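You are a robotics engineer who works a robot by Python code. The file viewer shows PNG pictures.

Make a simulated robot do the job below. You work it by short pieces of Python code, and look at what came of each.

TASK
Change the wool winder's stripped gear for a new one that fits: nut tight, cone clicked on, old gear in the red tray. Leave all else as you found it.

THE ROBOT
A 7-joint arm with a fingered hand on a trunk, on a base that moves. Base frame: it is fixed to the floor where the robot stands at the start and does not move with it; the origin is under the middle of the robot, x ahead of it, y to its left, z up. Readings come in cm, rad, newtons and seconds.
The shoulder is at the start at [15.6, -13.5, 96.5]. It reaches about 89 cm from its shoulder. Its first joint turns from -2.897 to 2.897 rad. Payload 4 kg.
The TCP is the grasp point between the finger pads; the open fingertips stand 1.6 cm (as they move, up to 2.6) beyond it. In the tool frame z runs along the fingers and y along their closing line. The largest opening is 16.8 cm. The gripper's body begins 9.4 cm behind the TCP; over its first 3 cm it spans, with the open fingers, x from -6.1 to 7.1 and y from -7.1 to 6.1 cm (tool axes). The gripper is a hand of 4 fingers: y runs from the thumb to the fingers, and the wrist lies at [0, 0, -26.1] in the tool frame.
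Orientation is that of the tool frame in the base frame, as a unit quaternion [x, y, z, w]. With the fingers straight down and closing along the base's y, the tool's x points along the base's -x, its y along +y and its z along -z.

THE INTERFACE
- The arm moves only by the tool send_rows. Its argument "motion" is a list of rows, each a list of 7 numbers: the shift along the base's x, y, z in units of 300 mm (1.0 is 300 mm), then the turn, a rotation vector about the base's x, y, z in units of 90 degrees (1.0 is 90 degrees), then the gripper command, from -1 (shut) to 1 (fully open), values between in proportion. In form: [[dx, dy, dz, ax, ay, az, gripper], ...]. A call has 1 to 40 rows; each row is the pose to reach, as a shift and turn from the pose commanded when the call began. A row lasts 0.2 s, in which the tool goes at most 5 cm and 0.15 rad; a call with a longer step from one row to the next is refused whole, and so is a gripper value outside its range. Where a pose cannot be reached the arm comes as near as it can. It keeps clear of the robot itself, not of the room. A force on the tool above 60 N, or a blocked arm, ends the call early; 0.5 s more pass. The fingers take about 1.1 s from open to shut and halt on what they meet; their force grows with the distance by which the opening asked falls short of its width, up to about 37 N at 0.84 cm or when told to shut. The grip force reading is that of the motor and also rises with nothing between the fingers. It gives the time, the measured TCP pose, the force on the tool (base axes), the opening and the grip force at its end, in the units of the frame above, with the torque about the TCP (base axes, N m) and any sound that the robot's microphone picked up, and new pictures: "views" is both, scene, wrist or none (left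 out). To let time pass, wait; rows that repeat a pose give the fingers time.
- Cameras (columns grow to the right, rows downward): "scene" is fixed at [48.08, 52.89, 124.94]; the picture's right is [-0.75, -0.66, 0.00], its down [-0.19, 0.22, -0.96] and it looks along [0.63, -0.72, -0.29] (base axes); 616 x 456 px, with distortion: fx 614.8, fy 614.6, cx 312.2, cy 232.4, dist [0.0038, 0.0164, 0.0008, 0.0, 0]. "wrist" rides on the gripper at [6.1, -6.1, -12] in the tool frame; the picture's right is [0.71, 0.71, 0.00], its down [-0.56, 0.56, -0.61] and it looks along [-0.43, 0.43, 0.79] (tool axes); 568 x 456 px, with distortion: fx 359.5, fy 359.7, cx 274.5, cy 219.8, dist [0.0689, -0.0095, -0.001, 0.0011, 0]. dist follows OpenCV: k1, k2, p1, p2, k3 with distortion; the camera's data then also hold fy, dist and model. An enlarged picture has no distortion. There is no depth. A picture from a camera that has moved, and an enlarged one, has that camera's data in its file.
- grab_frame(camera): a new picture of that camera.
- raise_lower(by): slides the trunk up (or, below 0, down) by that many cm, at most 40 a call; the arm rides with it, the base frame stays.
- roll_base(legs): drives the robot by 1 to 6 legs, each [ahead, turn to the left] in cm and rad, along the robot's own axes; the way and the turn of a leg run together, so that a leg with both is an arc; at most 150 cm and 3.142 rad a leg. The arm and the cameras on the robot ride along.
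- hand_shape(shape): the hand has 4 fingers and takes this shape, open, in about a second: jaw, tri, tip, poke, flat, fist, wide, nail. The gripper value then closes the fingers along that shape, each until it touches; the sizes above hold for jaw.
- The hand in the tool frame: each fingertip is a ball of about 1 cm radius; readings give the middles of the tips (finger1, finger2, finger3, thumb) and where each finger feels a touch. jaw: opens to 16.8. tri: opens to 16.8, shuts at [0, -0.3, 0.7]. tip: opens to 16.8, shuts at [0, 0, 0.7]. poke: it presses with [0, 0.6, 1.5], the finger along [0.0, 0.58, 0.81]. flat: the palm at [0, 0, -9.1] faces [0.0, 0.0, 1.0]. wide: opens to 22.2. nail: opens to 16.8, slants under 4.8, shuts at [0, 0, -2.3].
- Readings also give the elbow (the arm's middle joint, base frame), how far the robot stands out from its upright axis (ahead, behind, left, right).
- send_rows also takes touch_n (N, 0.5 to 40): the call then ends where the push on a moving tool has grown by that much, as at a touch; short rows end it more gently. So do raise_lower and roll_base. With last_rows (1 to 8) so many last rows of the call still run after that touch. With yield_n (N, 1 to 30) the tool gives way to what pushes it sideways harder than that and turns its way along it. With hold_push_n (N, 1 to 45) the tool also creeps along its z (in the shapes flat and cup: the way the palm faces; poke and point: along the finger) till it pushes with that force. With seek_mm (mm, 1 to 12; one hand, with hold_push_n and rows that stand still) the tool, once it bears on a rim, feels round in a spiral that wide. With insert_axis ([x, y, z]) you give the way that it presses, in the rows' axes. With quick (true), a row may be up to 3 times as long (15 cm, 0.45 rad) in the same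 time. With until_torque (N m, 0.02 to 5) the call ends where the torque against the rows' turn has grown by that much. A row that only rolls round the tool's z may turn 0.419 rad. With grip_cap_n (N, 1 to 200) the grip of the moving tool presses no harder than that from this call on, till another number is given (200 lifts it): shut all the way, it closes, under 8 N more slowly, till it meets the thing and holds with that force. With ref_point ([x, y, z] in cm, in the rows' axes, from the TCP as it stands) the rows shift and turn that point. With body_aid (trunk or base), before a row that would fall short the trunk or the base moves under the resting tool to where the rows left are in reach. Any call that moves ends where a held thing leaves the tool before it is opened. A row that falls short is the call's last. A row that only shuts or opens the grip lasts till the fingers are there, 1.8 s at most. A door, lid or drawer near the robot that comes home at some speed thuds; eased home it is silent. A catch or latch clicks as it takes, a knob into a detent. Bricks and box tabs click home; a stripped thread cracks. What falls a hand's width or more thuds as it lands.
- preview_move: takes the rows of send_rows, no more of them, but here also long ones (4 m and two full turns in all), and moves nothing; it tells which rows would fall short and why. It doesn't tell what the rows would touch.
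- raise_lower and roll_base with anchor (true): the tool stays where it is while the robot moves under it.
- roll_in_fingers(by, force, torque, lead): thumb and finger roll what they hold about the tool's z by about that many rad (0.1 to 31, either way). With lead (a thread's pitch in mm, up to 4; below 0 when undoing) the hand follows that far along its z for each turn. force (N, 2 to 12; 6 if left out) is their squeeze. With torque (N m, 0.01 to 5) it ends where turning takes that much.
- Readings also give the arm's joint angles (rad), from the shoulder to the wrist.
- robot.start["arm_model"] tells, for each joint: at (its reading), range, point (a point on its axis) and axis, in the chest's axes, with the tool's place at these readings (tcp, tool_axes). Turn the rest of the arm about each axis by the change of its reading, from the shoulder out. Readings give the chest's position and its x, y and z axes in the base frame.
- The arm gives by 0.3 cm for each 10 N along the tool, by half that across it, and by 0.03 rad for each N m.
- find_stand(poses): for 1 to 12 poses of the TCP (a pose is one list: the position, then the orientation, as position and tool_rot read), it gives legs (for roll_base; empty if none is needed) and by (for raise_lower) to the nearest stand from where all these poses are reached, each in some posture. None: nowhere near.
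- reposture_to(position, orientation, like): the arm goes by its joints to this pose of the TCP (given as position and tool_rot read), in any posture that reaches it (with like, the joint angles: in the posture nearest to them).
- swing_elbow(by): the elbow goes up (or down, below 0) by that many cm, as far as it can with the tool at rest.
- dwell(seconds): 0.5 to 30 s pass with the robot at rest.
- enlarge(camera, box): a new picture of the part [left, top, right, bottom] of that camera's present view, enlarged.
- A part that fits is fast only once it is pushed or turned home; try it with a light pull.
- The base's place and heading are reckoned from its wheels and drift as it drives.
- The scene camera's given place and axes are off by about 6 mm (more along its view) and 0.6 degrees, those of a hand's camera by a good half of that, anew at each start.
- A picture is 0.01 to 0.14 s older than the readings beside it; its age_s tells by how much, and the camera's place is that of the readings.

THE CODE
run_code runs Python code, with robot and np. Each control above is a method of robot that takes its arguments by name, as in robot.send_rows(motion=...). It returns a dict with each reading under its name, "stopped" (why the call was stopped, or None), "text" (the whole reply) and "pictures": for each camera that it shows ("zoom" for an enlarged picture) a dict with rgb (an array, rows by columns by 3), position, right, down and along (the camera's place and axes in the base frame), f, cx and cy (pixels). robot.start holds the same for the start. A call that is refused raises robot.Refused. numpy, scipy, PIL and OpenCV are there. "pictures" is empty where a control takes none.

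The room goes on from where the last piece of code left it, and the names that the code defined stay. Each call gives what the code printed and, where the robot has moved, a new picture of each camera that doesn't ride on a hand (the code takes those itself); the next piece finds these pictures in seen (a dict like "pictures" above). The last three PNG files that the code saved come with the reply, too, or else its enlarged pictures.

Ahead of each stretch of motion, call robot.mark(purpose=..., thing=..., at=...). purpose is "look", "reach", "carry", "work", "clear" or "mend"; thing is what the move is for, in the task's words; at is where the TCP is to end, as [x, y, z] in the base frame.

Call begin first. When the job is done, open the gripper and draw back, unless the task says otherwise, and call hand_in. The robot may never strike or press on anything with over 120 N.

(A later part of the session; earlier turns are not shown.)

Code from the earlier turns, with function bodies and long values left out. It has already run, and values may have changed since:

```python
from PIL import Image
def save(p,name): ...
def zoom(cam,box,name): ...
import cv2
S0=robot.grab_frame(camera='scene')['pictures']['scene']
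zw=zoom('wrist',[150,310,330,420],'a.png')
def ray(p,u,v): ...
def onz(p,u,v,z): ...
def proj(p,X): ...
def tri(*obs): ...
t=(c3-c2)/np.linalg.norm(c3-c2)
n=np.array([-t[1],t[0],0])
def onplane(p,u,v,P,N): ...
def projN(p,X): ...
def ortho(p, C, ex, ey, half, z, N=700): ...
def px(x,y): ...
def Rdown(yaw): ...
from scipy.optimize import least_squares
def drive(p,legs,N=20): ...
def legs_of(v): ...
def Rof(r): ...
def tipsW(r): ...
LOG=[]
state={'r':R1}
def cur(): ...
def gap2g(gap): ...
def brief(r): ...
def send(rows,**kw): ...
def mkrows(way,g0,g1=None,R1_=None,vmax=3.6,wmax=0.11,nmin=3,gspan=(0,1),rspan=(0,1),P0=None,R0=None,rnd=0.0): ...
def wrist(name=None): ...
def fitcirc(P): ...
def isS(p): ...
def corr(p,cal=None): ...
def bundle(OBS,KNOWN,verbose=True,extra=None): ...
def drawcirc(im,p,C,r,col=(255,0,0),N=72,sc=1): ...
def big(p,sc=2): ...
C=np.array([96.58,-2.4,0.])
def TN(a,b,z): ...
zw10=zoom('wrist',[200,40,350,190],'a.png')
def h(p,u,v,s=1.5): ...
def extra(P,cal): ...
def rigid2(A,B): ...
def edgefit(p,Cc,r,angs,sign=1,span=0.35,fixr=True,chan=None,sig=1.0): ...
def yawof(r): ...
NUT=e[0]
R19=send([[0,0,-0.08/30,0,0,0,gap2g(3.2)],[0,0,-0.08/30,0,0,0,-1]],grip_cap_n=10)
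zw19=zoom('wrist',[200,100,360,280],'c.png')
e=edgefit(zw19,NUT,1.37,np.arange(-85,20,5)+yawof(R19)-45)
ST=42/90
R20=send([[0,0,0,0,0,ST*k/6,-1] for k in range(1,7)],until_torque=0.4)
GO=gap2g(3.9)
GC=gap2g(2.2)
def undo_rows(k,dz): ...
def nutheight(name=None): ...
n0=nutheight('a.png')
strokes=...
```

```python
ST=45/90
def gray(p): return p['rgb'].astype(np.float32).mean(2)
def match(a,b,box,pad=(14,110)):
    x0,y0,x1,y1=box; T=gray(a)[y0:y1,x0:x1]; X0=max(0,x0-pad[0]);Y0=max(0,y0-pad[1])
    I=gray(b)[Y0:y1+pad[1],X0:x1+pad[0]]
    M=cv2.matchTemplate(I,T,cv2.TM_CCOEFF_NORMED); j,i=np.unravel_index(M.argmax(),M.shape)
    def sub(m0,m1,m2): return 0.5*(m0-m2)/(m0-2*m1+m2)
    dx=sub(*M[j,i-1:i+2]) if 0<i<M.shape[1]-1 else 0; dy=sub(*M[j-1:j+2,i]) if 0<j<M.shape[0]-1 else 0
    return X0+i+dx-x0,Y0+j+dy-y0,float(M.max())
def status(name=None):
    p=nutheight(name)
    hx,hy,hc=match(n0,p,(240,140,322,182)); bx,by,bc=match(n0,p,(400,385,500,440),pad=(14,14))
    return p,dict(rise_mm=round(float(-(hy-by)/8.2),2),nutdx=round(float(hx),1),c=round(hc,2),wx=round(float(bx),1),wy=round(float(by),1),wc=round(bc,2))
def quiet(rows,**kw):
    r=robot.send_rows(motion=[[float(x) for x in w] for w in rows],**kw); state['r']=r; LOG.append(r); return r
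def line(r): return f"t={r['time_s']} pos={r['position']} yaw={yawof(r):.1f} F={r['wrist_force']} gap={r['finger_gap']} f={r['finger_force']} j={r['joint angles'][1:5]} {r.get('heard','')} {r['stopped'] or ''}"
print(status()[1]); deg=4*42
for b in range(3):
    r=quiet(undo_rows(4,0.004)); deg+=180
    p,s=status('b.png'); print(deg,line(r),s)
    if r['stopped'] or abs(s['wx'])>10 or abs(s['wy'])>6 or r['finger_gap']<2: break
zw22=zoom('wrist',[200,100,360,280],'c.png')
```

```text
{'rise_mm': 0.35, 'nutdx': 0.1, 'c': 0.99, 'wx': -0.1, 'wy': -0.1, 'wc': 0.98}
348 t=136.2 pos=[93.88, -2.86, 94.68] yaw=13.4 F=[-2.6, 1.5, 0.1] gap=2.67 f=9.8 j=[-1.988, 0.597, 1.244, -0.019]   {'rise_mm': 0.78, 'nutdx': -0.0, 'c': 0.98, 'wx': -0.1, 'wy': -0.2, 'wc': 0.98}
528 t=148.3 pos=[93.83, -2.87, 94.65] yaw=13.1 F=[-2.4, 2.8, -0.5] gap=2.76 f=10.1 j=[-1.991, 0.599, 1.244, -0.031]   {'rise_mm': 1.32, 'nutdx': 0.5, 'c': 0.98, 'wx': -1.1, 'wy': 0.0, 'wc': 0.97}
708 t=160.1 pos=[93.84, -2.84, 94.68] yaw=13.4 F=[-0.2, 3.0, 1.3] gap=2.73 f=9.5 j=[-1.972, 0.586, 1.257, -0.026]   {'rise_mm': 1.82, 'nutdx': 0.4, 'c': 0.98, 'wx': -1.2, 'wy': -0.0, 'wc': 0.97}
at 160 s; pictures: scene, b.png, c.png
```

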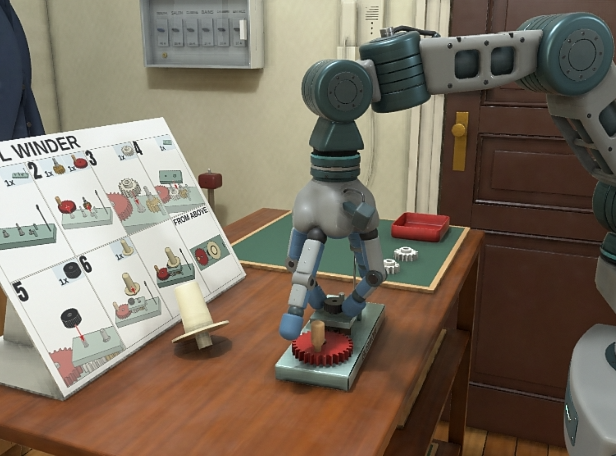

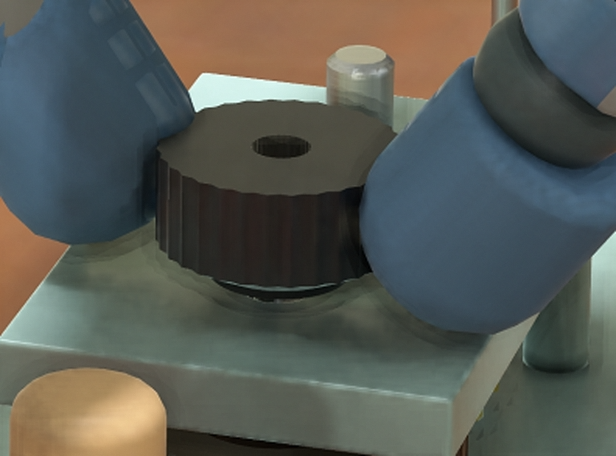

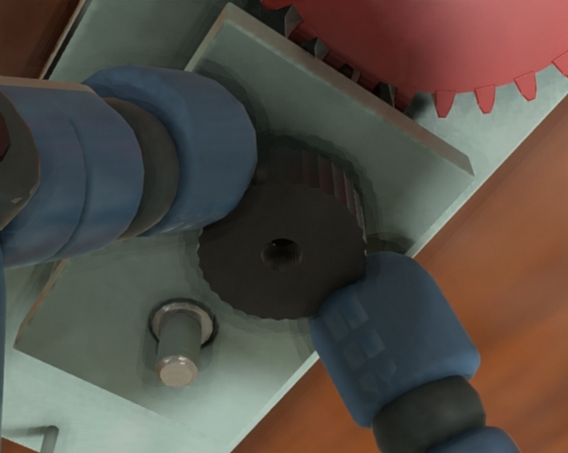

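```python
q=corr(zw10); Xn=onz(q,565/2-.25,483/2-.25,94.39)
for z in (94.3,94.2,94.1,94.0,93.9): print(z,proj(q,[Xn[0],Xn[1],z])*2+.5)
last=1.82
for b in range(4):
    r=quiet(undo_rows(4,0.0125)); deg+=180
    p,s=status('b.png'); print(deg,line(r),s)
    if r['stopped'] or abs(s['wx'])>10 or abs(s['wy'])>6 or r['finger_gap']<2 or abs(s['rise_mm']-last-0.5)>0.2 or r.get('heard'): break
    last=s['rise_mm']
zw22=zoom('wrist',[200,100,360,280],'c.png')
```

```text
94.3 [565.   479.21]
94.2 [564.99 475.08]
94.1 [564.99 470.99]
94.0 [564.98 466.92]
93.9 [564.97 462.89]
888 t=171.8 pos=[93.86, -2.8, 94.68] yaw=13.4 F=[-1.9, 2.2, 0.1] gap=2.9 f=9.8 j=[-1.997, 0.606, 1.239, -0.021]   {'rise_mm': 2.32, 'nutdx': 0.6, 'c': 0.98, 'wx': -1.2, 'wy': -0.1, 'wc': 0.97}
1068 t=184.0 pos=[93.81, -2.78, 94.73] yaw=13.6 F=[-2.4, 1.0, -0.1] gap=2.82 f=9.7 j=[-1.993, 0.606, 1.227, -0.026]   {'rise_mm': 2.84, 'nutdx': 0.7, 'c': 0.98, 'wx': -1.3, 'wy': -0.1, 'wc': 0.97}
1248 t=195.9 pos=[93.82, -2.8, 94.78] yaw=13.5 F=[0.6, 3.5, -0.3] gap=2.62 f=9.7 j=[-1.991, 0.6, 1.232, -0.03]   {'rise_mm': 3.34, 'nutdx': 0.7, 'c': 0.98, 'wx': -1.3, 'wy': -0.2, 'wc': 0.97}
1428 t=207.7 pos=[93.87, -2.86, 94.88] yaw=13.3 F=[-0.8, 1.7, -0.1] gap=2.68 f=9.7 j=[-1.998, 0.6, 1.236, -0.017]   {'rise_mm': 4.75, 'nutdx': 1.3, 'c': 0.95, 'wx': -1.4, 'wy': -0.3, 'wc': 0.97}
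at 208 s; pictures: scene, b.png, c.png
```

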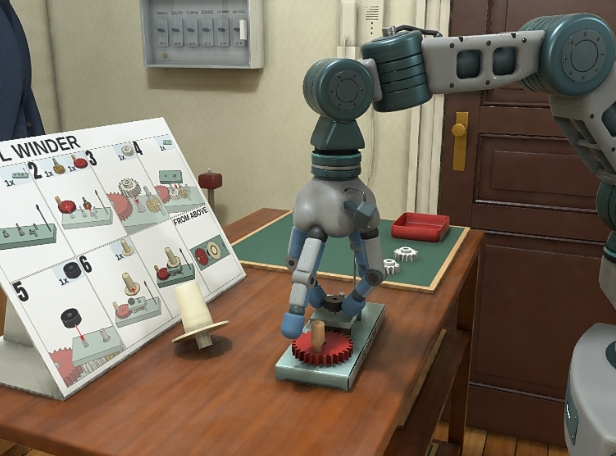

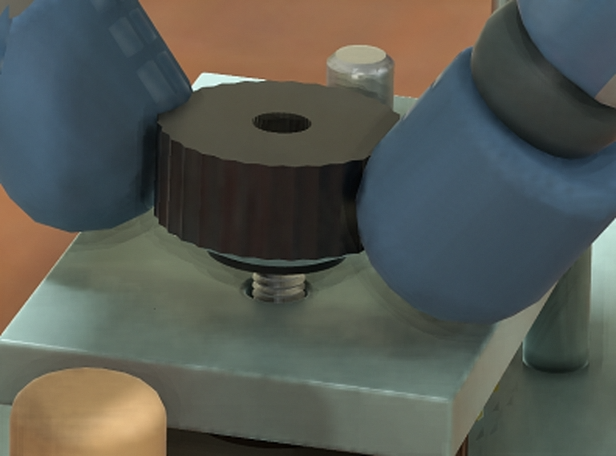

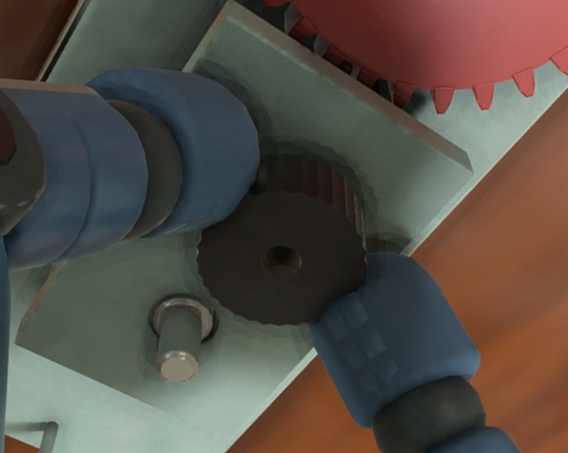

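```python
NUT_OFF=dict(pos=np.array(r['position']),yaw=yawof(r),pic=zw22,spic=p)
robot.mark(purpose='carry',thing='nut',at=[93.85,-2.8,96.6])
R23=send([[0,0,d/30,0,0,0,GC] for d in (0.2,0.45,0.75,1.1,1.6)],touch_n=4.5)
p,s=status('b.png'); print(s)
zw23=zoom('wrist',[200,100,360,280],'c.png')
```

```text
{'stopped': None, 'time_s': 209.1, 'position': [94.02, -3.04, 96.64], 'tool_rot': [0.624, 0.782, 0.001, 0.0], 'wrist_force': [0.3, -0.2, 0.2], 'ft_torque': [0.0, 0.01, 0.01], 'finger_gap': 2.61, 'finger_force': 10.0}
   fingertips: [[9.84, 0.02, 0.46], [0.02, 1.88, 0.45], [-9.93, 0.03, 0.49], [-0.02, -2.02, 0.59]] | touch: [-, [-0.13, 1.24, 0.54], -, [0.1, -1.48, 0.59]] | joint angles: [1.349, -1.977, 0.576, 1.215, -0.016, 1.358, 0.756] | joints allow a turn about the tool's z of: [3.491, -3.665]
{'rise_mm': -7.74, 'nutdx': 3.6, 'c': 0.56, 'wx': -1.3, 'wy': -0.5, 'wc': 0.92}
at 209 s; pictures: scene, b.png, c.png
```

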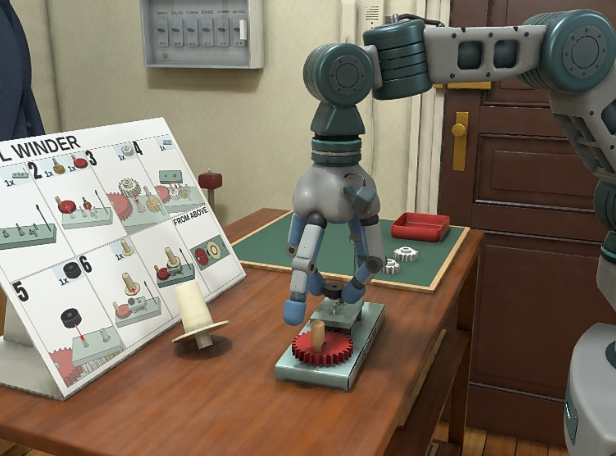

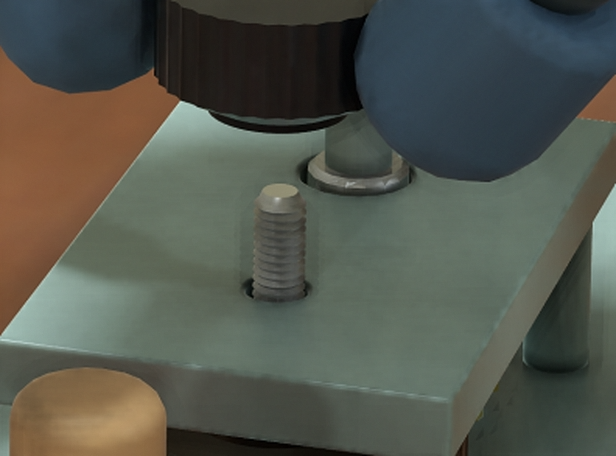

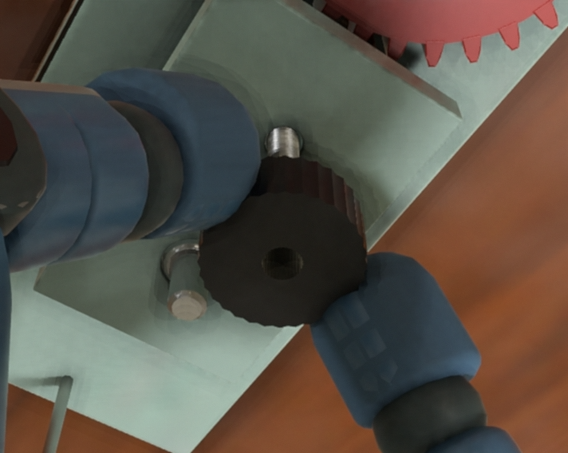

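```python
ZT=87.92
zc=zoom('scene',[165,272,245,358],'a.png')
def cone_pts(x,y,az,tilt,z0=None,N=60):
    d=np.array([np.cos(az),np.sin(az),0]); ax=np.cos(tilt)*np.array([0,0,1.])+np.sin(tilt)*d
    e1=np.cos(tilt)*d-np.sin(tilt)*np.array([0,0,1.]); e2=np.cross(ax,e1)
    B=np.array([x,y,ZT+0.9*np.sin(tilt) if z0 is None else z0]); a=np.linspace(0,2*np.pi,N,endpoint=False)
    return B,ax,[B+hh*ax+rr*(np.cos(a)[:,None]*e1+np.sin(a)[:,None]*e2) for hh,rr in ((0,0.9),(1.75,3.78),(2.0,3.78),(2.0,1.87),(8.15,1.6))]
Image.fromarray(big(zc)).save('a.png')
```

```text
at 209 s; pictures: a.png
```

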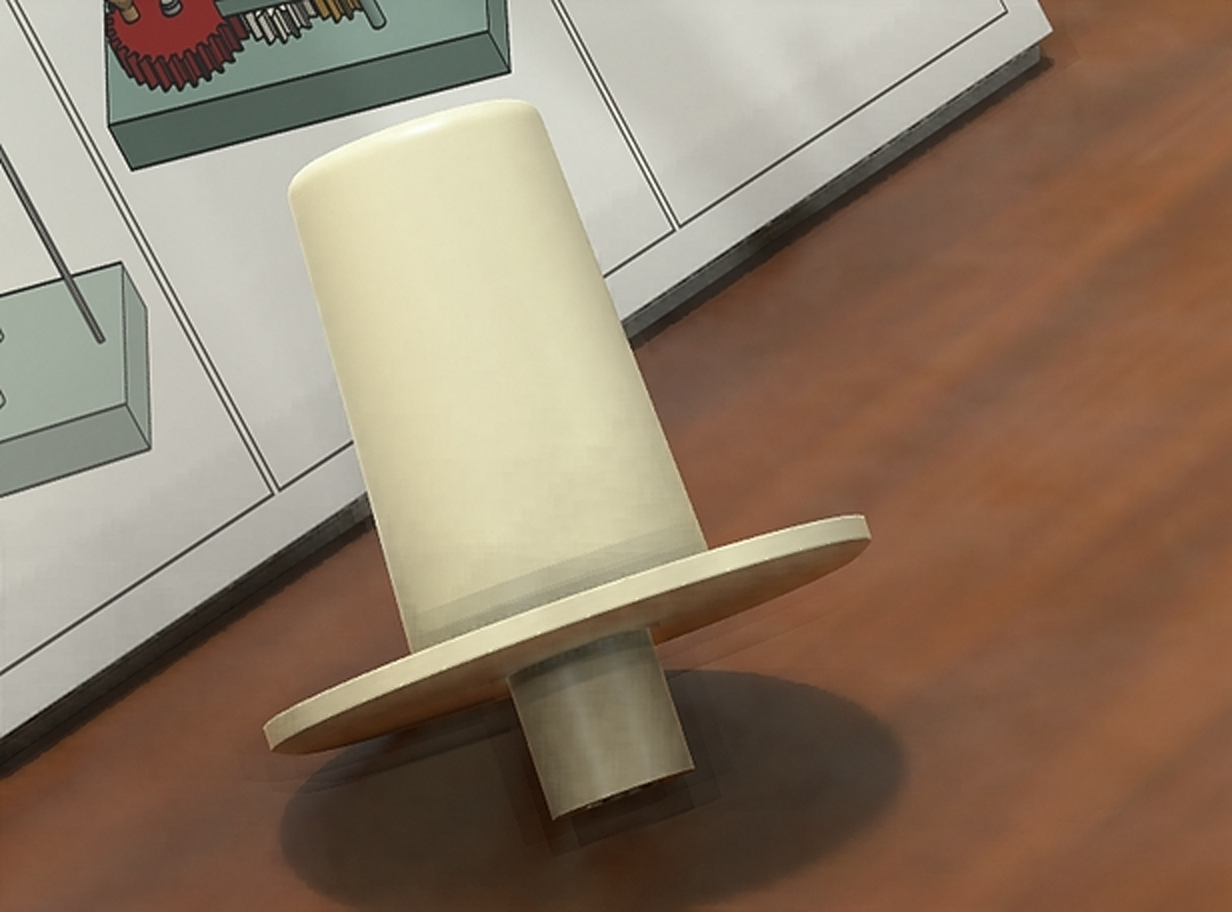

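```python
q=corr(zc)
def resc(v):
    B,ax,_=cone_pts(*v)
    o=[]
    for hh,uv in ((0,(623,794)),(1.875,(567,634)),(8.1,(412,150))): o+=list(proj(q,B+hh*ax)*2+.5-uv)
    o.append((v[3]-np.radians(31.3))*600); return o
s=least_squares(resc,[106,9,-0.3,0.55]); print(s.x[:2],np.degrees(s.x[2:]),s.fun)
CONE=s.x; B,ax,rings=cone_pts(*CONE); print(B,ax,B+8.3*ax)
im=big(zc)
for X in rings:
    u,v=projN(q,X)
    for x,y in zip(u,v): cv2.circle(im,(int(x*2+.5),int(y*2+.5)),2,(255,0,0),-1)
Image.fromarray(im).save('a.png')
for X in (B,B+8.3*ax): print((X-C)@t,(X-C)@n)
```

```text
[106.19   8.32] [-7.86 31.21] [-4.66 -9.    3.36  3.97  1.33  6.86 -0.96]
[106.19   8.32  88.39] [ 0.51 -0.07  0.86] [110.45   7.74  95.49]
-7.113010113501279 12.521334279043359
-5.2016265240549995 16.373894006302784
at 209 s; pictures: a.png
```

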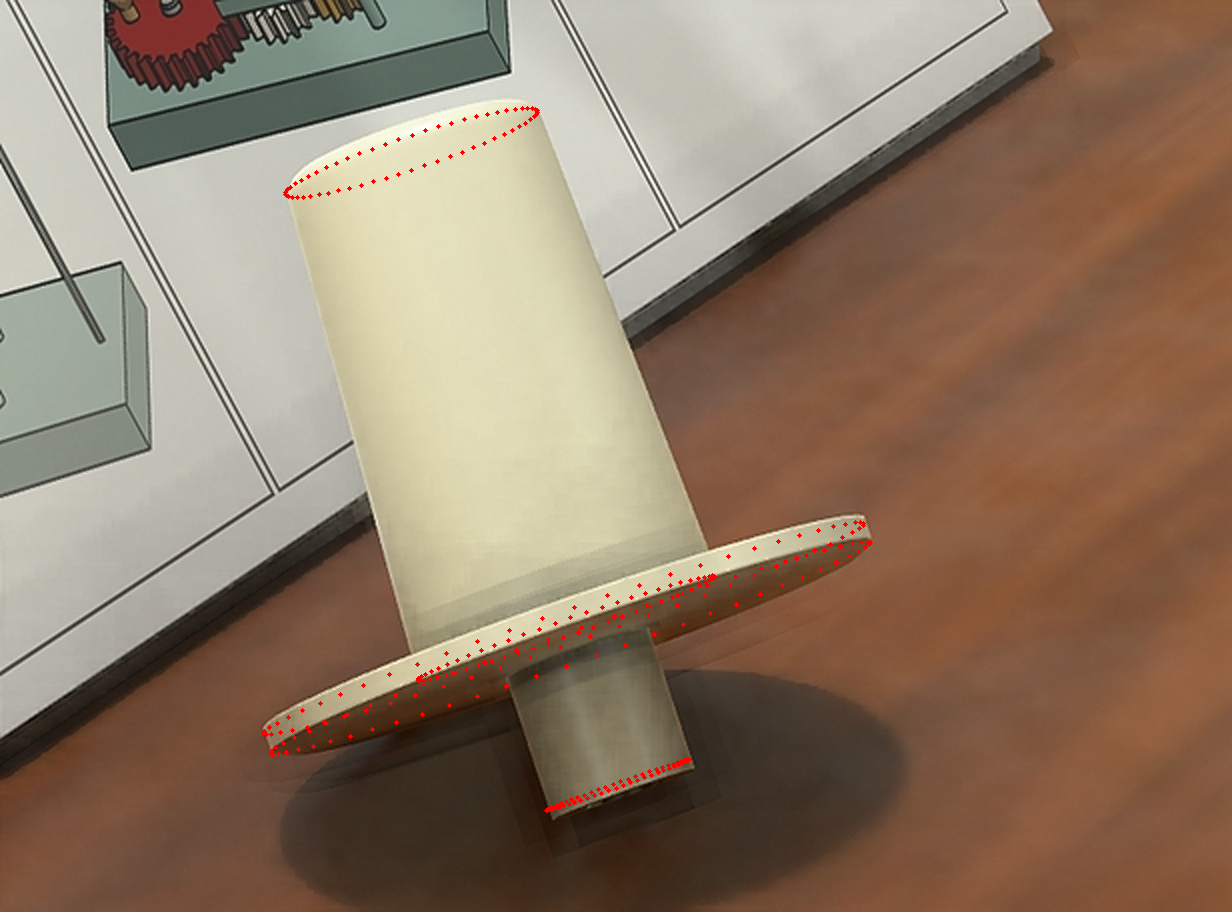

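```python
Pn=TN(10,9,0); print(Pn)
robot.mark(purpose='carry',thing='nut',at=[Pn[0],Pn[1],89.6])
p,_=cur()
RNS=Rdown(17)
rows=mkrows([[p[0],p[1],104.5],[Pn[0],Pn[1],104.5],[Pn[0],Pn[1],90.8]],GC,R1_=RNS,vmax=3.0,rnd=3,rspan=(0.3,0.7))
print(robot.preview_move(motion=[[float(x) for x in w] for w in rows])['text'])
R24=send(rows)
R25=send([[0,0,-d/30,0,0,0,GC] for d in np.arange(0.25,1.7,0.15)],touch_n=2.5)
zw25=zoom('wrist',[200,100,360,280],'c.png')
print(tipsW(R25))
```

```text
[108.29  -9.02   0.  ]
every row is in reach
fingertips at the last pose, as now bent (base frame): [[105.3, 0.5, 90.2], [110.0, -8.3, 90.2], [111.1, -18.3, 90.3], [106.2, -9.5, 90.2]]
{'stopped': None, 'time_s': 212.7, 'position': [108.05, -8.84, 90.8], 'tool_rot': [0.593, 0.805, -0.004, 0.002], 'wrist_force': [-0.1, 0.2, -1.1], 'ft_torque': [-0.03, -0.02, 0.02], 'finger_gap': 2.61, 'finger_force': 10.6}
   fingertips: [[9.84, 0.02, 0.46], [0.02, 1.88, 0.45], [-9.93, 0.03, 0.49], [-0.02, -2.02, 0.59]] | touch: [-, [-0.05, 1.21, 0.47], -, [-0.03, -1.32, 0.64]] | joint angles: [1.157, -1.496, 0.728, 1.166, 0.002, 1.264, 0.372] | joints allow a turn about the tool's z of: [2.618, -3.316]
{'stopped': "stopped in row 9: the force on the tool changed by as much as was asked; the commanded pose now lies on the row's line, as far along as the tool got", 'time_s': 215.0, 'position': [108.13, -9.01, 89.5], 'tool_rot': [0.593, 0.805, -0.004, 0.002], 'wrist_force': [0.9, 0.0, 1.7], 'ft_torque': [0.02, 0.07, -0.01], 'finger_gap': 2.61, 'finger_force': 10.1}
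   fingertips: [[9.84, 0.02, 0.46], [0.02, 1.88, 0.45], [-9.93, 0.03, 0.49], [-0.02, -2.02, 0.59]] | touch: [-, [-0.01, 1.22, 0.46], -, [0.1, -1.52, 0.83]] | joint angles: [1.161, -1.496, 0.744, 1.178, -0.002, 1.237, 0.374] | joints allow a turn about the tool's z of: [2.618, -3.316] | stopped in row 9: the force on the tool changed by as much as was asked; the commanded pose now lies on the row's line, as far along as the tool got
[[105.23   0.39  88.96]
 [109.92  -8.44  89.04]
 [111.1  -18.49  89.09]
 [106.21  -9.63  88.92]]
at 215 s; pictures: scene, c.png
```

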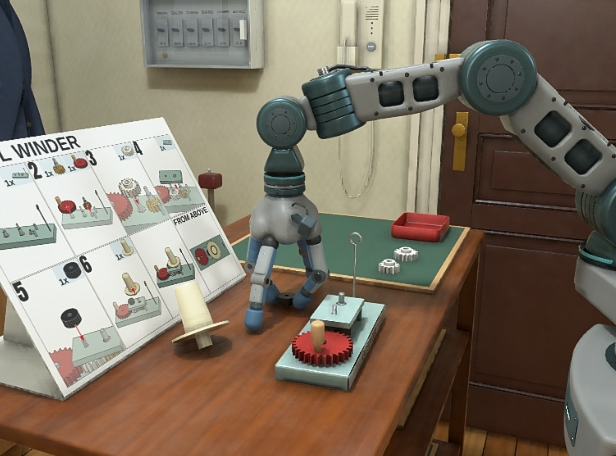

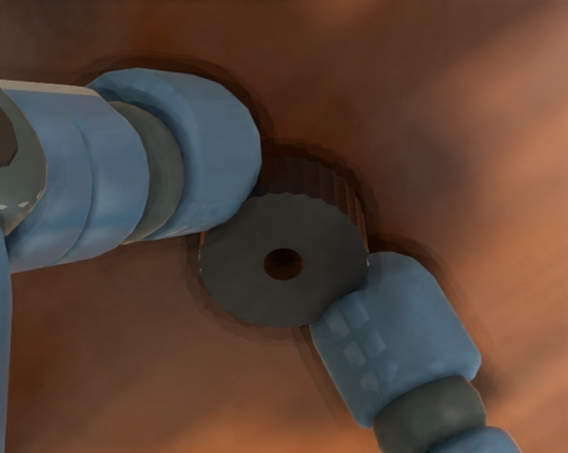

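```python
NUT_SET=dict(pos=np.array(R25['position']),R=Rof(R25))
robot.mark(purpose='clear',thing='nut',at=[108.1,-9.0,104])
R26=send([[0,0,0,0,0,0,gap2g(4.2)]])
zw26=zoom('wrist',[200,100,360,280],'c.png')
PC=np.array([94.7,-4.48,92.87]); RP=Rdown(-20.5)
robot.mark(purpose='reach',thing='cover plate',at=[PC[0],PC[1],93.5])
p,_=cur()
rows=mkrows([[p[0],p[1],104],[PC[0],PC[1],104]],gap2g(4.2),1.0,R1_=RP,vmax=3.2,rnd=3,rspan=(0.45,1),gspan=(0.45,1))
R27=send(rows)
r=robot.hand_shape(shape='jaw'); state['r']=r; R27=r; brief(r)
W27=wrist('a.png')
zw27=zoom('wrist',[200,40,360,220],'b.png'); Image.fromarray(big(zw27)).save('b.png')
```

```text
{'stopped': None, 'time_s': 216.3, 'position': [108.15, -9.03, 89.47], 'tool_rot': [0.595, 0.804, -0.003, 0.001], 'wrist_force': [0.7, 0.1, 0.0], 'ft_torque': [0.0, 0.0, -0.01], 'finger_gap': 4.57, 'finger_force': 9.7}
   mean force: [0.17, 0.0, 2.23] | fingertips: [[12.07, 0.01, -0.96], [0.0, 2.84, 0.51], [-12.12, -0.01, -0.97], [0.05, -3.02, 0.49]] | joint angles: [1.161, -1.497, 0.744, 1.178, 0.0, 1.236, 0.372] | joints allow a turn about the tool's z of: [2.618, -3.316]
{'stopped': None, 'time_s': 220.6, 'position': [94.74, -4.53, 104.07], 'tool_rot': [0.821, 0.571, 0.003, 0.001], 'wrist_force': [0.0, 0.4, 1.1], 'ft_torque': [-0.01, -0.02, -0.02], 'finger_gap': 16.71, 'finger_force': 0.0}
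   fingertips: [[12.43, 0.02, -1.35], [-0.05, 9.33, 0.54], [-12.41, 0.0, -1.33], [-0.01, -9.36, 0.68]] | joint angles: [1.234, -1.932, 0.492, 1.079, 0.515, 1.574, 0.871] | joints allow a turn about the tool's z of: [2.793, -5.585]
{'stopped': None, 'time_s': 221.5, 'position': [94.75, -4.52, 104.08], 'tool_rot': [0.821, 0.571, 0.003, 0.001], 'wrist_force': [0.6, 0.1, 0.6], 'ft_torque': [0.0, 0.01, 0.01], 'finger_gap': 16.74, 'finger_force': 0.0}
   fingertips: [[9.37, 0.01, 0.59], [-0.05, 9.33, 0.54], [-9.41, -0.04, 0.62], [-0.01, -9.36, 0.68]] | joint angles: [1.234, -1.932, 0.492, 1.079, 0.515, 1.574, 0.871]
at 222 s; pictures: scene, c.png, a.png, b.png
```

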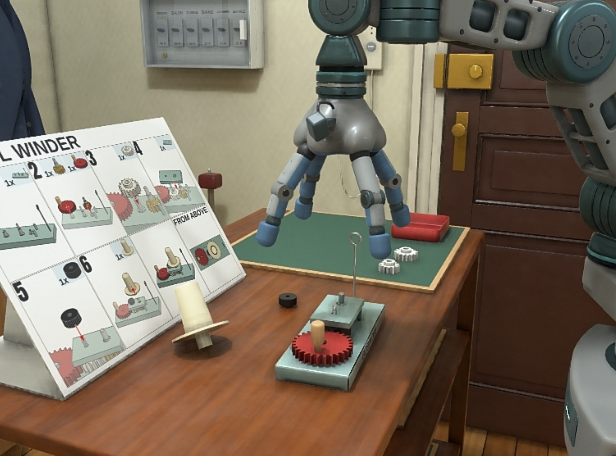

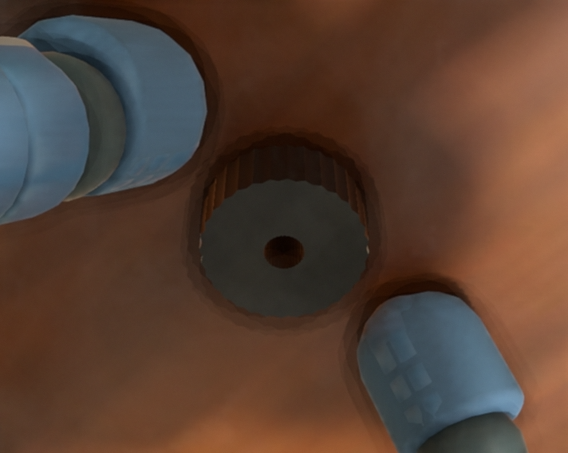

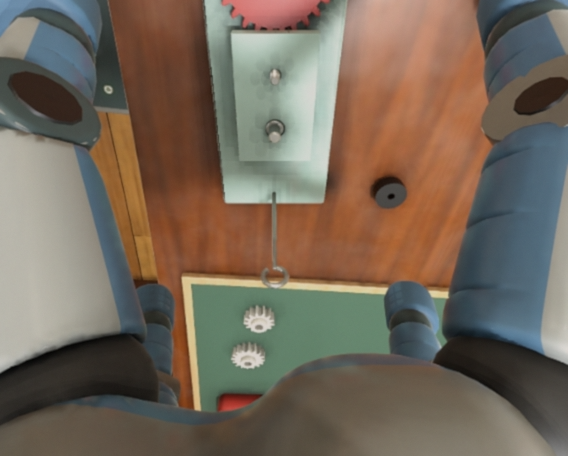

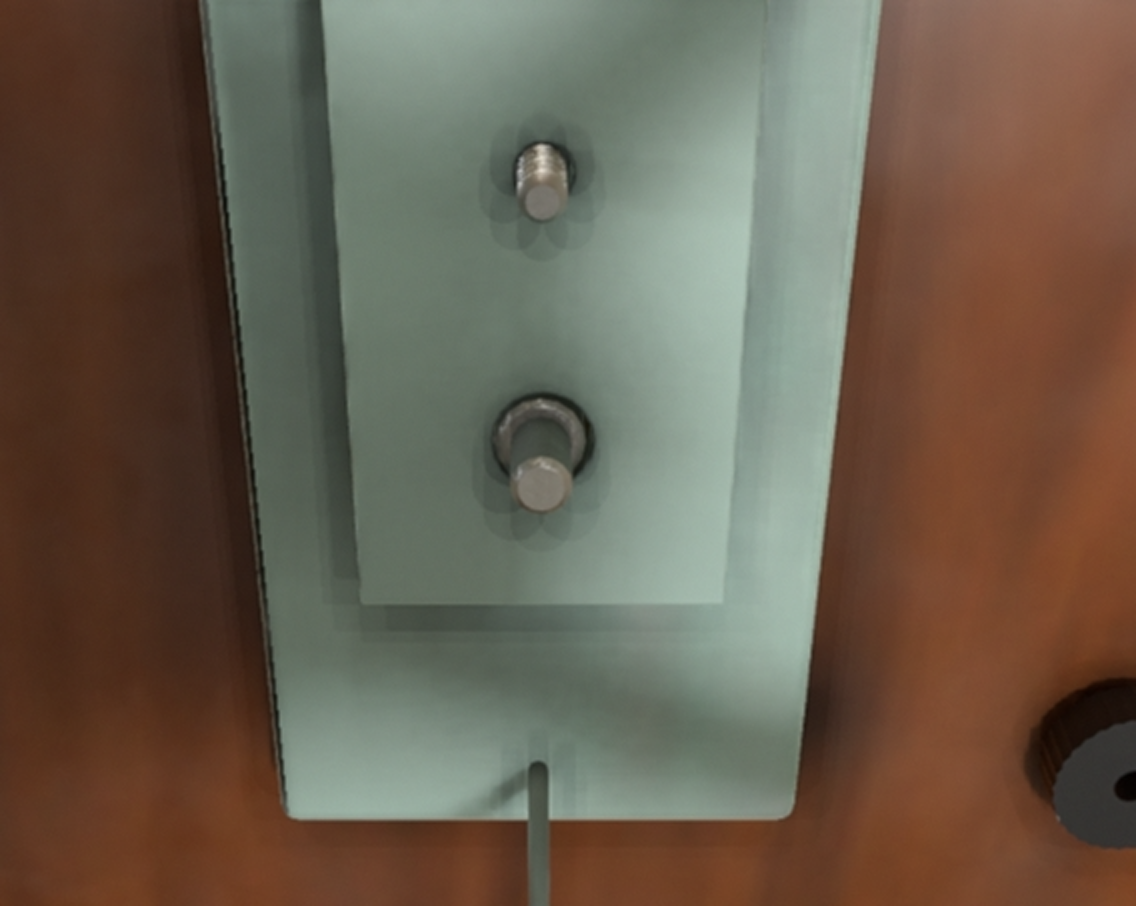

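```python
q=corr(zw27)
def P2(q,u,v,z): return onz(q,u/2-.25,v/2-.25,z)
a=P2(q,361,604,92.87); b=P2(q,723,603,92.87); hs=P2(q,544,170,92.87); hb=P2(q,542,438,92.87)
print(a,b,hs,hb,np.linalg.norm(a-b),np.linalg.norm(hs-hb),'stud',P2(q,543,200,94.12),'spin',P2(q,541,486,94.35))
c_=onz(corr(W27),231,32,92.87); d_=onz(corr(W27),320,32,92.87); print(c_,d_)
PCn=(a+b+c_+d_)/4; ax_=(a+b-c_-d_); print(PCn,np.degrees(np.arctan2(ax_[1],ax_[0])),np.linalg.norm(ax_)/2, np.degrees(np.arctan2(*(hb-hs)[1::-1])))
rows=mkrows([[PCn[0],PCn[1],95.2]],1.0,gap2g(10.6),vmax=1.8,R1_=RP)
R28=send(rows)
W28=wrist('a.png'); print(tipsW(R28))
zs28=zoom('scene',[280,250,400,350],'b.png')
```

```text
[93.97 -9.37 92.87] [98.67 -7.22 92.87] [93.86 -2.84 92.87] [95.28 -6.02 92.87] 5.164310613275529 3.4816294013592737 stud [93.83 -2.83 94.12] spin [95.26 -6.03 94.35]
[90.57 -1.8  92.87] [95.26  0.32 92.87]
[94.62 -4.52 92.87] -65.74183052371173 8.290758953736983 -65.89362084369964
{'stopped': None, 'time_s': 224.2, 'position': [94.64, -4.46, 95.23], 'tool_rot': [0.821, 0.571, -0.001, -0.002], 'wrist_force': [-0.3, 0.4, 0.2], 'ft_torque': [0.02, 0.02, 0.01], 'finger_gap': 10.63, 'finger_force': 0.0}
   fingertips: [[6.24, -0.01, 0.73], [0.02, 6.14, 0.64], [-6.2, -0.01, 0.73], [0.06, -6.22, 0.69]] | joint angles: [1.658, -2.318, 0.946, 0.625, 0.866, 1.585, 0.483] | joints allow a turn about the tool's z of: [2.967, -3.491]
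[[ 96.8    1.4   94.5 ]
 [100.4   -6.58  94.56]
 [ 92.47 -10.27  94.5 ]
 [ 88.83  -2.24  94.57]]
at 224 s; pictures: scene, a.png, b.png
```

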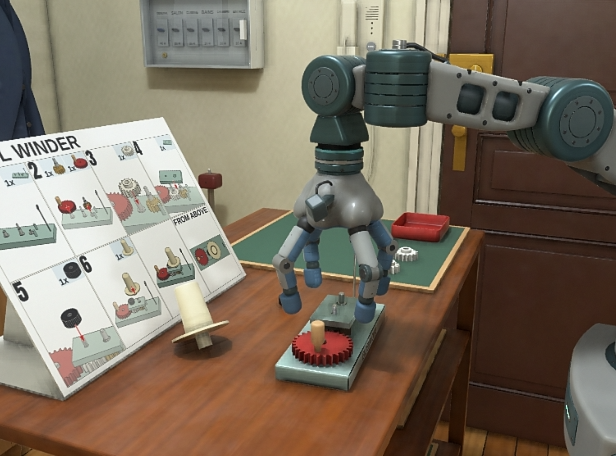

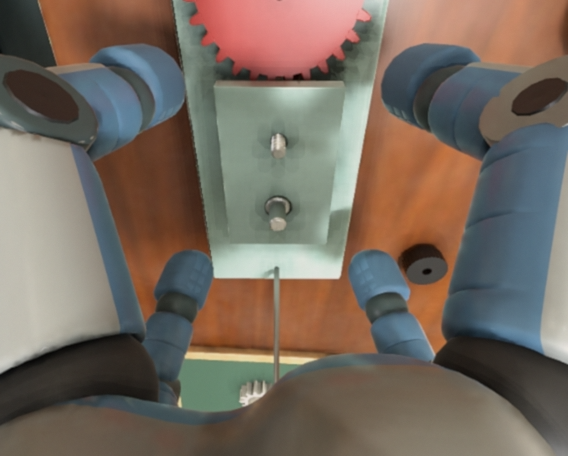

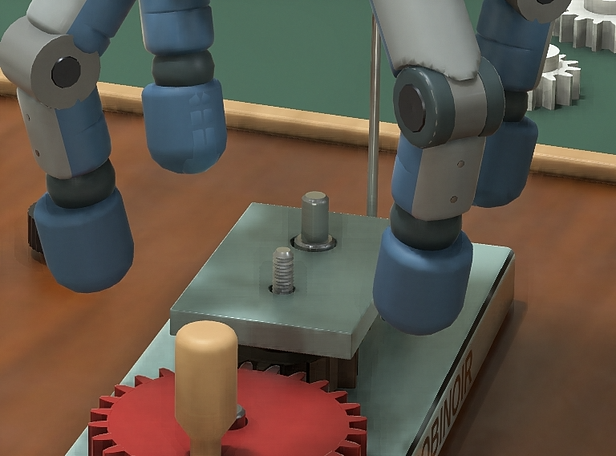

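```python
q=corr(W28); cs=[onz(q,u,v,92.87) for u,v in ((215,85),(345,85),(230,243.5),(329,243.5))]; print(np.mean(cs,0),cs)
PCn=np.mean(cs,0)
rows=mkrows([[PCn[0],PCn[1],93.5]],gap2g(10.6),gap2g(9.8),vmax=0.7)
print(robot.preview_move(motion=[[float(x) for x in w] for w in rows])['text'])
R29=send(rows,touch_n=4)
W29=wrist('a.png'); print(tipsW(R29))
zs29=zoom('scene',[280,265,400,354],'b.png')
```

```text
[94.69 -4.42 92.87] [array([90.65, -1.73, 92.87]), array([95.25,  0.37, 92.87]), array([94.03, -9.27, 92.87]), array([98.82, -7.04, 92.87])]
every row is in reach
fingertips at the last pose, as now bent (base frame): [[96.8, 1.5, 92.8], [100.5, -6.5, 92.8], [92.5, -10.1, 92.8], [88.8, -2.1, 92.9]]
{'stopped': None, 'time_s': 225.6, 'position': [94.63, -4.4, 93.53], 'tool_rot': [0.821, 0.571, -0.001, -0.002], 'wrist_force': [0.6, 0.5, -1.2], 'ft_torque': [0.04, 0.0, -0.02], 'finger_gap': 9.75, 'finger_force': 0.0}
   fingertips: [[5.75, -0.01, 0.66], [-0.01, 5.82, 0.7], [-5.79, -0.05, 0.64], [0.01, -5.8, 0.7]] | joint angles: [1.669, -2.337, 1.018, 0.555, 0.986, 1.585, 0.372] | joints allow a turn about the tool's z of: [2.967, -3.316]
[[ 96.62   1.    92.87]
 [100.08  -6.43  92.8 ]
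 [ 92.57  -9.81  92.89]
 [ 89.19  -2.37  92.86]]
at 226 s; pictures: scene, a.png, b.png
```

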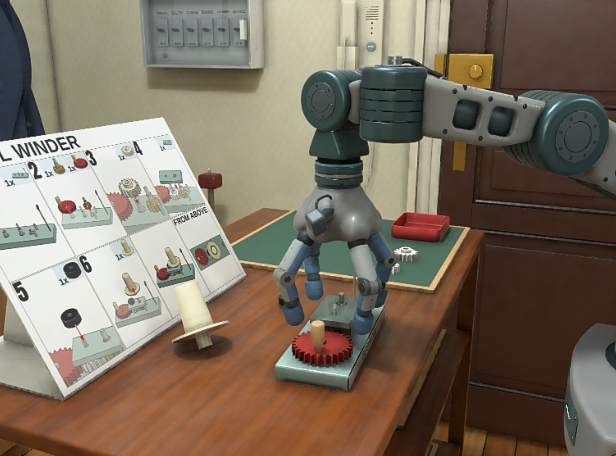

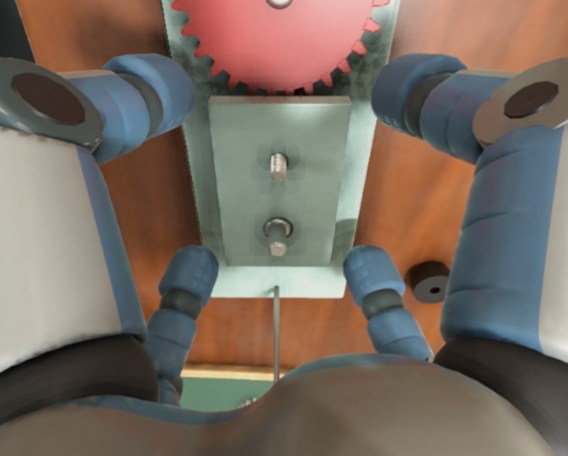

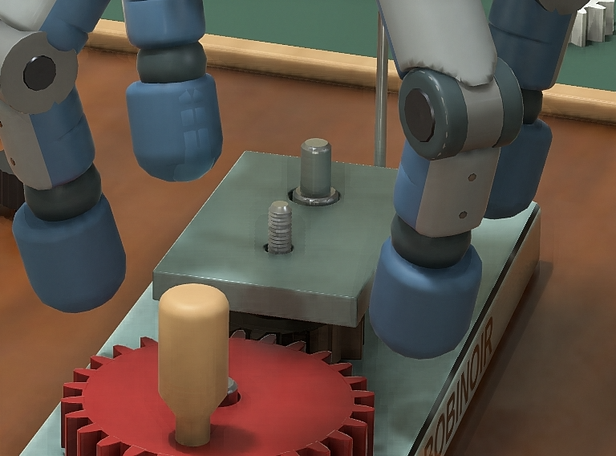

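```python
zw29=zoom('wrist',[190,85,370,285],'c.png')
R30=send([[0,0,0,0,0,0,gap2g(8.6)],[0,0,0,0,0,0,-1]],grip_cap_n=10)
W30=wrist('a.png'); print(tipsW(R30))
zs30=zoom('scene',[280,265,400,354],'b.png')
zw30=zoom('wrist',[190,85,370,285],'c.png')
```

```text
{'stopped': None, 'time_s': 226.9, 'position': [94.63, -4.42, 93.5], 'tool_rot': [0.821, 0.571, -0.001, -0.002], 'wrist_force': [-0.6, -0.2, -0.4], 'ft_torque': [-0.03, -0.03, 0.01], 'finger_gap': 7.62, 'finger_force': 10.5}
   mean force: [-0.28, -0.19, 0.21] | fingertips: [[4.57, 0.03, 0.67], [0.08, 4.66, 0.62], [-4.85, -0.03, 0.6], [0.01, -4.82, 0.56]] | touch: [[4.12, -0.46, 0.67], [-0.53, 4.1, 0.58], [-4.32, 0.46, 0.59], [0.46, -4.28, 0.56]] | joint angles: [1.669, -2.337, 1.018, 0.555, 0.986, 1.585, 0.372] | joints allow a turn about the tool's z of: [2.967, -3.316]
[[96.25 -0.14 92.83]
 [99.02 -5.97 92.86]
 [92.91 -8.96 92.9 ]
 [90.11 -2.73 92.96]]
at 227 s; pictures: scene, a.png, b.png, c.png
```

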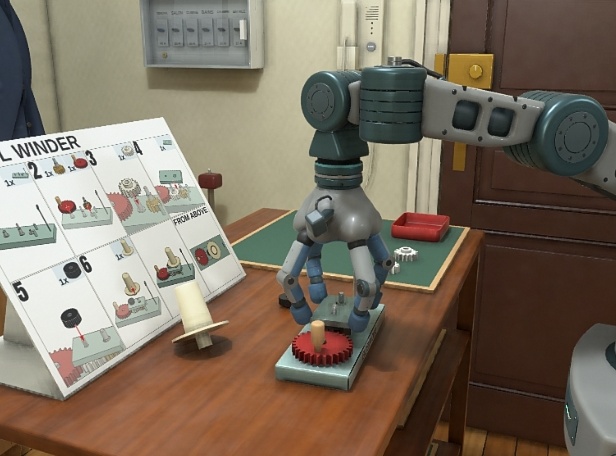

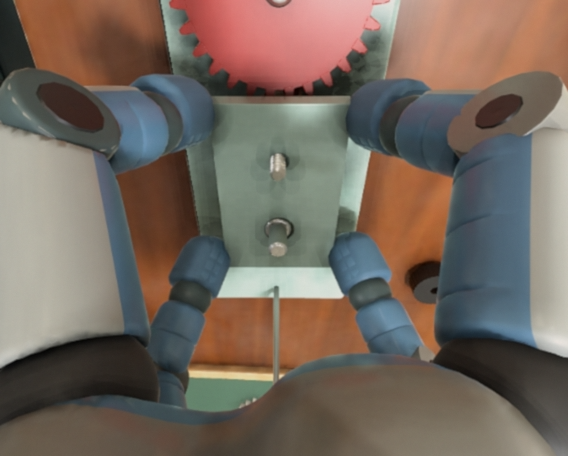

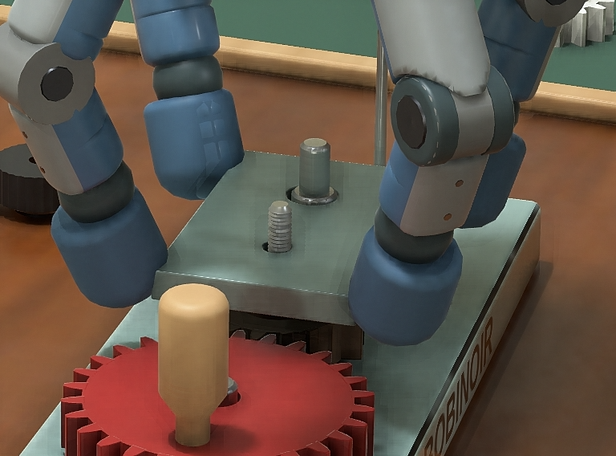

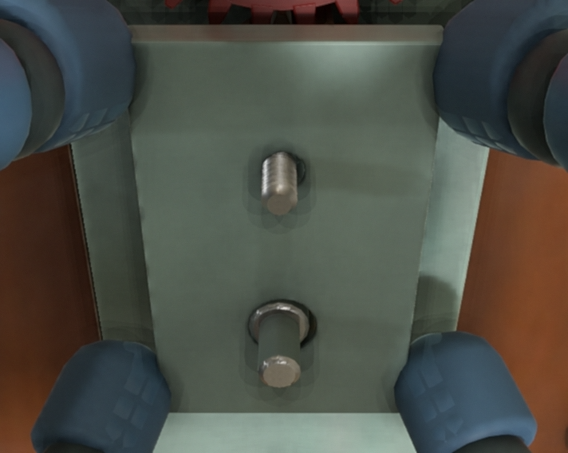

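```python
PLATE_ON=dict(pos=np.array(R30['position']),R=Rof(R30))
robot.mark(purpose='carry',thing='cover plate',at=[94.6,-4.4,96.6])
R31=send([[0,0,d/30,0,0,0,-1] for d in (0.3,0.7,1.2,1.7,2.2,2.7,3.1)],touch_n=5)
W31=wrist('a.png')
zs31=zoom('scene',[280,255,400,344],'b.png')
zw31=zoom('wrist',[190,85,370,285],'c.png')
```

```text
{'stopped': None, 'time_s': 228.9, 'position': [94.65, -4.15, 96.64], 'tool_rot': [0.821, 0.571, -0.001, -0.002], 'wrist_force': [0.2, -0.4, -0.9], 'ft_torque': [0.0, 0.03, 0.0], 'finger_gap': 7.61, 'finger_force': 10.2}
   fingertips: [[4.45, -0.01, 0.62], [0.08, 4.66, 0.62], [-4.76, 0.06, 0.67], [0.0, -4.61, 0.65]] | touch: [[4.06, -0.51, 0.62], [-0.54, 4.14, 0.52], [-4.34, 0.52, 0.64], [0.55, -4.28, 0.58]] | joint angles: [1.548, -2.243, 0.881, 0.689, 0.96, 1.585, 0.424] | joints allow a turn about the tool's z of: [2.967, -5.585]
at 229 s; pictures: scene, a.png, b.png, c.png
```

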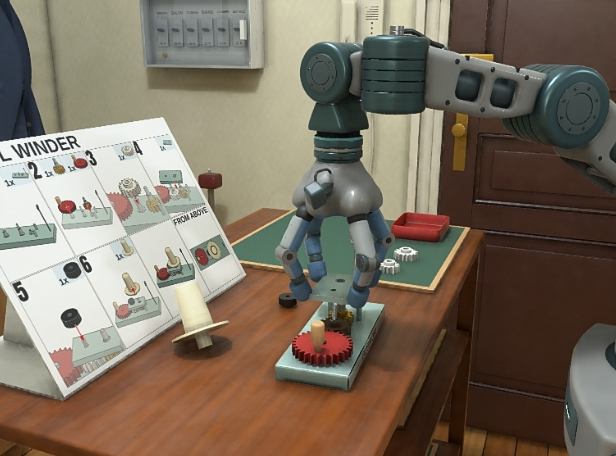

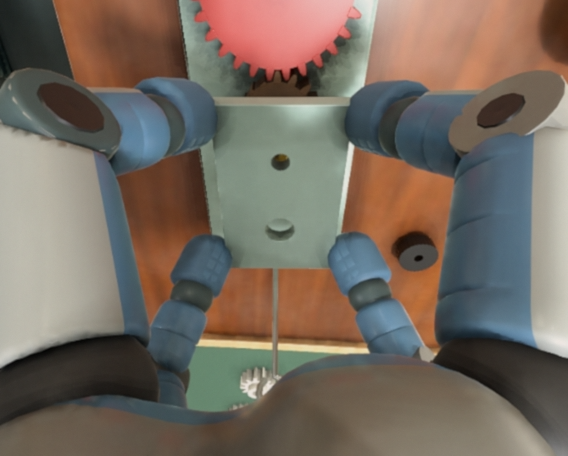

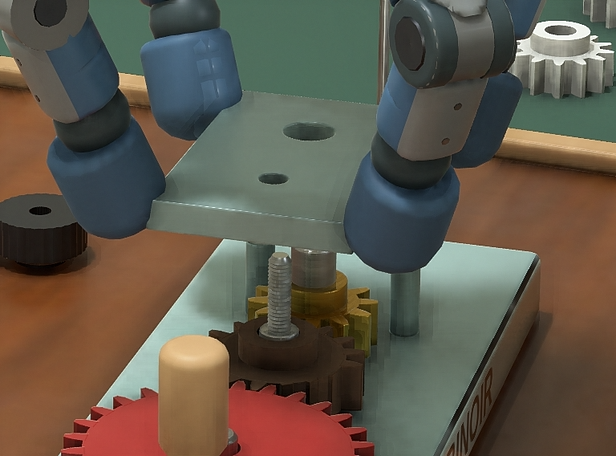

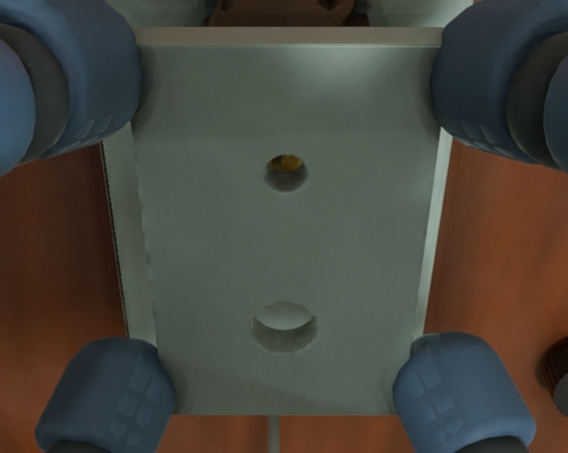

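```python
for uv in ((2,424),(170,455)):
    X=onz(corr(S0),*uv,87.9); print('table end',(X-C)@t,(X-C)@n)
Pp=TN(-20,-1,0); print(Pp,proj(corr(S0),Pp+[0,0,88]))
X=onz(corr(S0),170,455,87.9)
assert (X-C)@t<-28
robot.mark(purpose='carry',thing='cover plate',at=[Pp[0],Pp[1],89.5])
p,_=cur()
rows=mkrows([[p[0],p[1],99],[Pp[0],Pp[1],99],[Pp[0],Pp[1],90.7]],-1,vmax=2.8,rnd=2.2)
print(robot.preview_move(motion=[[float(x) for x in w] for w in rows])['text'])
R32=send(rows)
zw32=zoom('wrist',[190,85,370,285],'c.png')
```

```text
table end -29.45908857688143 22.6792009274933
table end -27.04093218116324 3.694481409131623
[89.28 16.25  0.  ] [249.42 425.63]
Traceback (most recent call last):
  File "code50", line 6, in <module>
    assert (X-C)@t<-28
           ^^^^^^^^^^^
AssertionError
at 229 s; pictures: none, as the robot has not moved
```

```python
Sx=robot.grab_frame(camera='scene')['pictures']['scene']
im=ortho(corr(Sx),TN(10,5,0),n,-t,45,87.9,N=900).copy()
for a in range(-30,56,10):
    x=int((a-10+45)/90*900); cv2.line(im,(x,0),(x,899),(255,255,0),1); cv2.putText(im,str(a),(x+2,14),0,0.5,(255,255,255),1)
for b in range(-30,50,10):
    y=int((45-(b-5))/90*900); cv2.line(im,(0,y),(899,y),(255,255,0),1); cv2.putText(im,str(b),(2,y-3),0,0.5,(255,255,255),1)
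Image.fromarray(im).save('a.png')
X=onz(zw,515,200,87.4); print('corner from first hand picture',(X-C)@t,(X-C)@n)
```

```text
corner from first hand picture -28.717968615909705 -15.431660350318404
at 229 s; pictures: a.png
```

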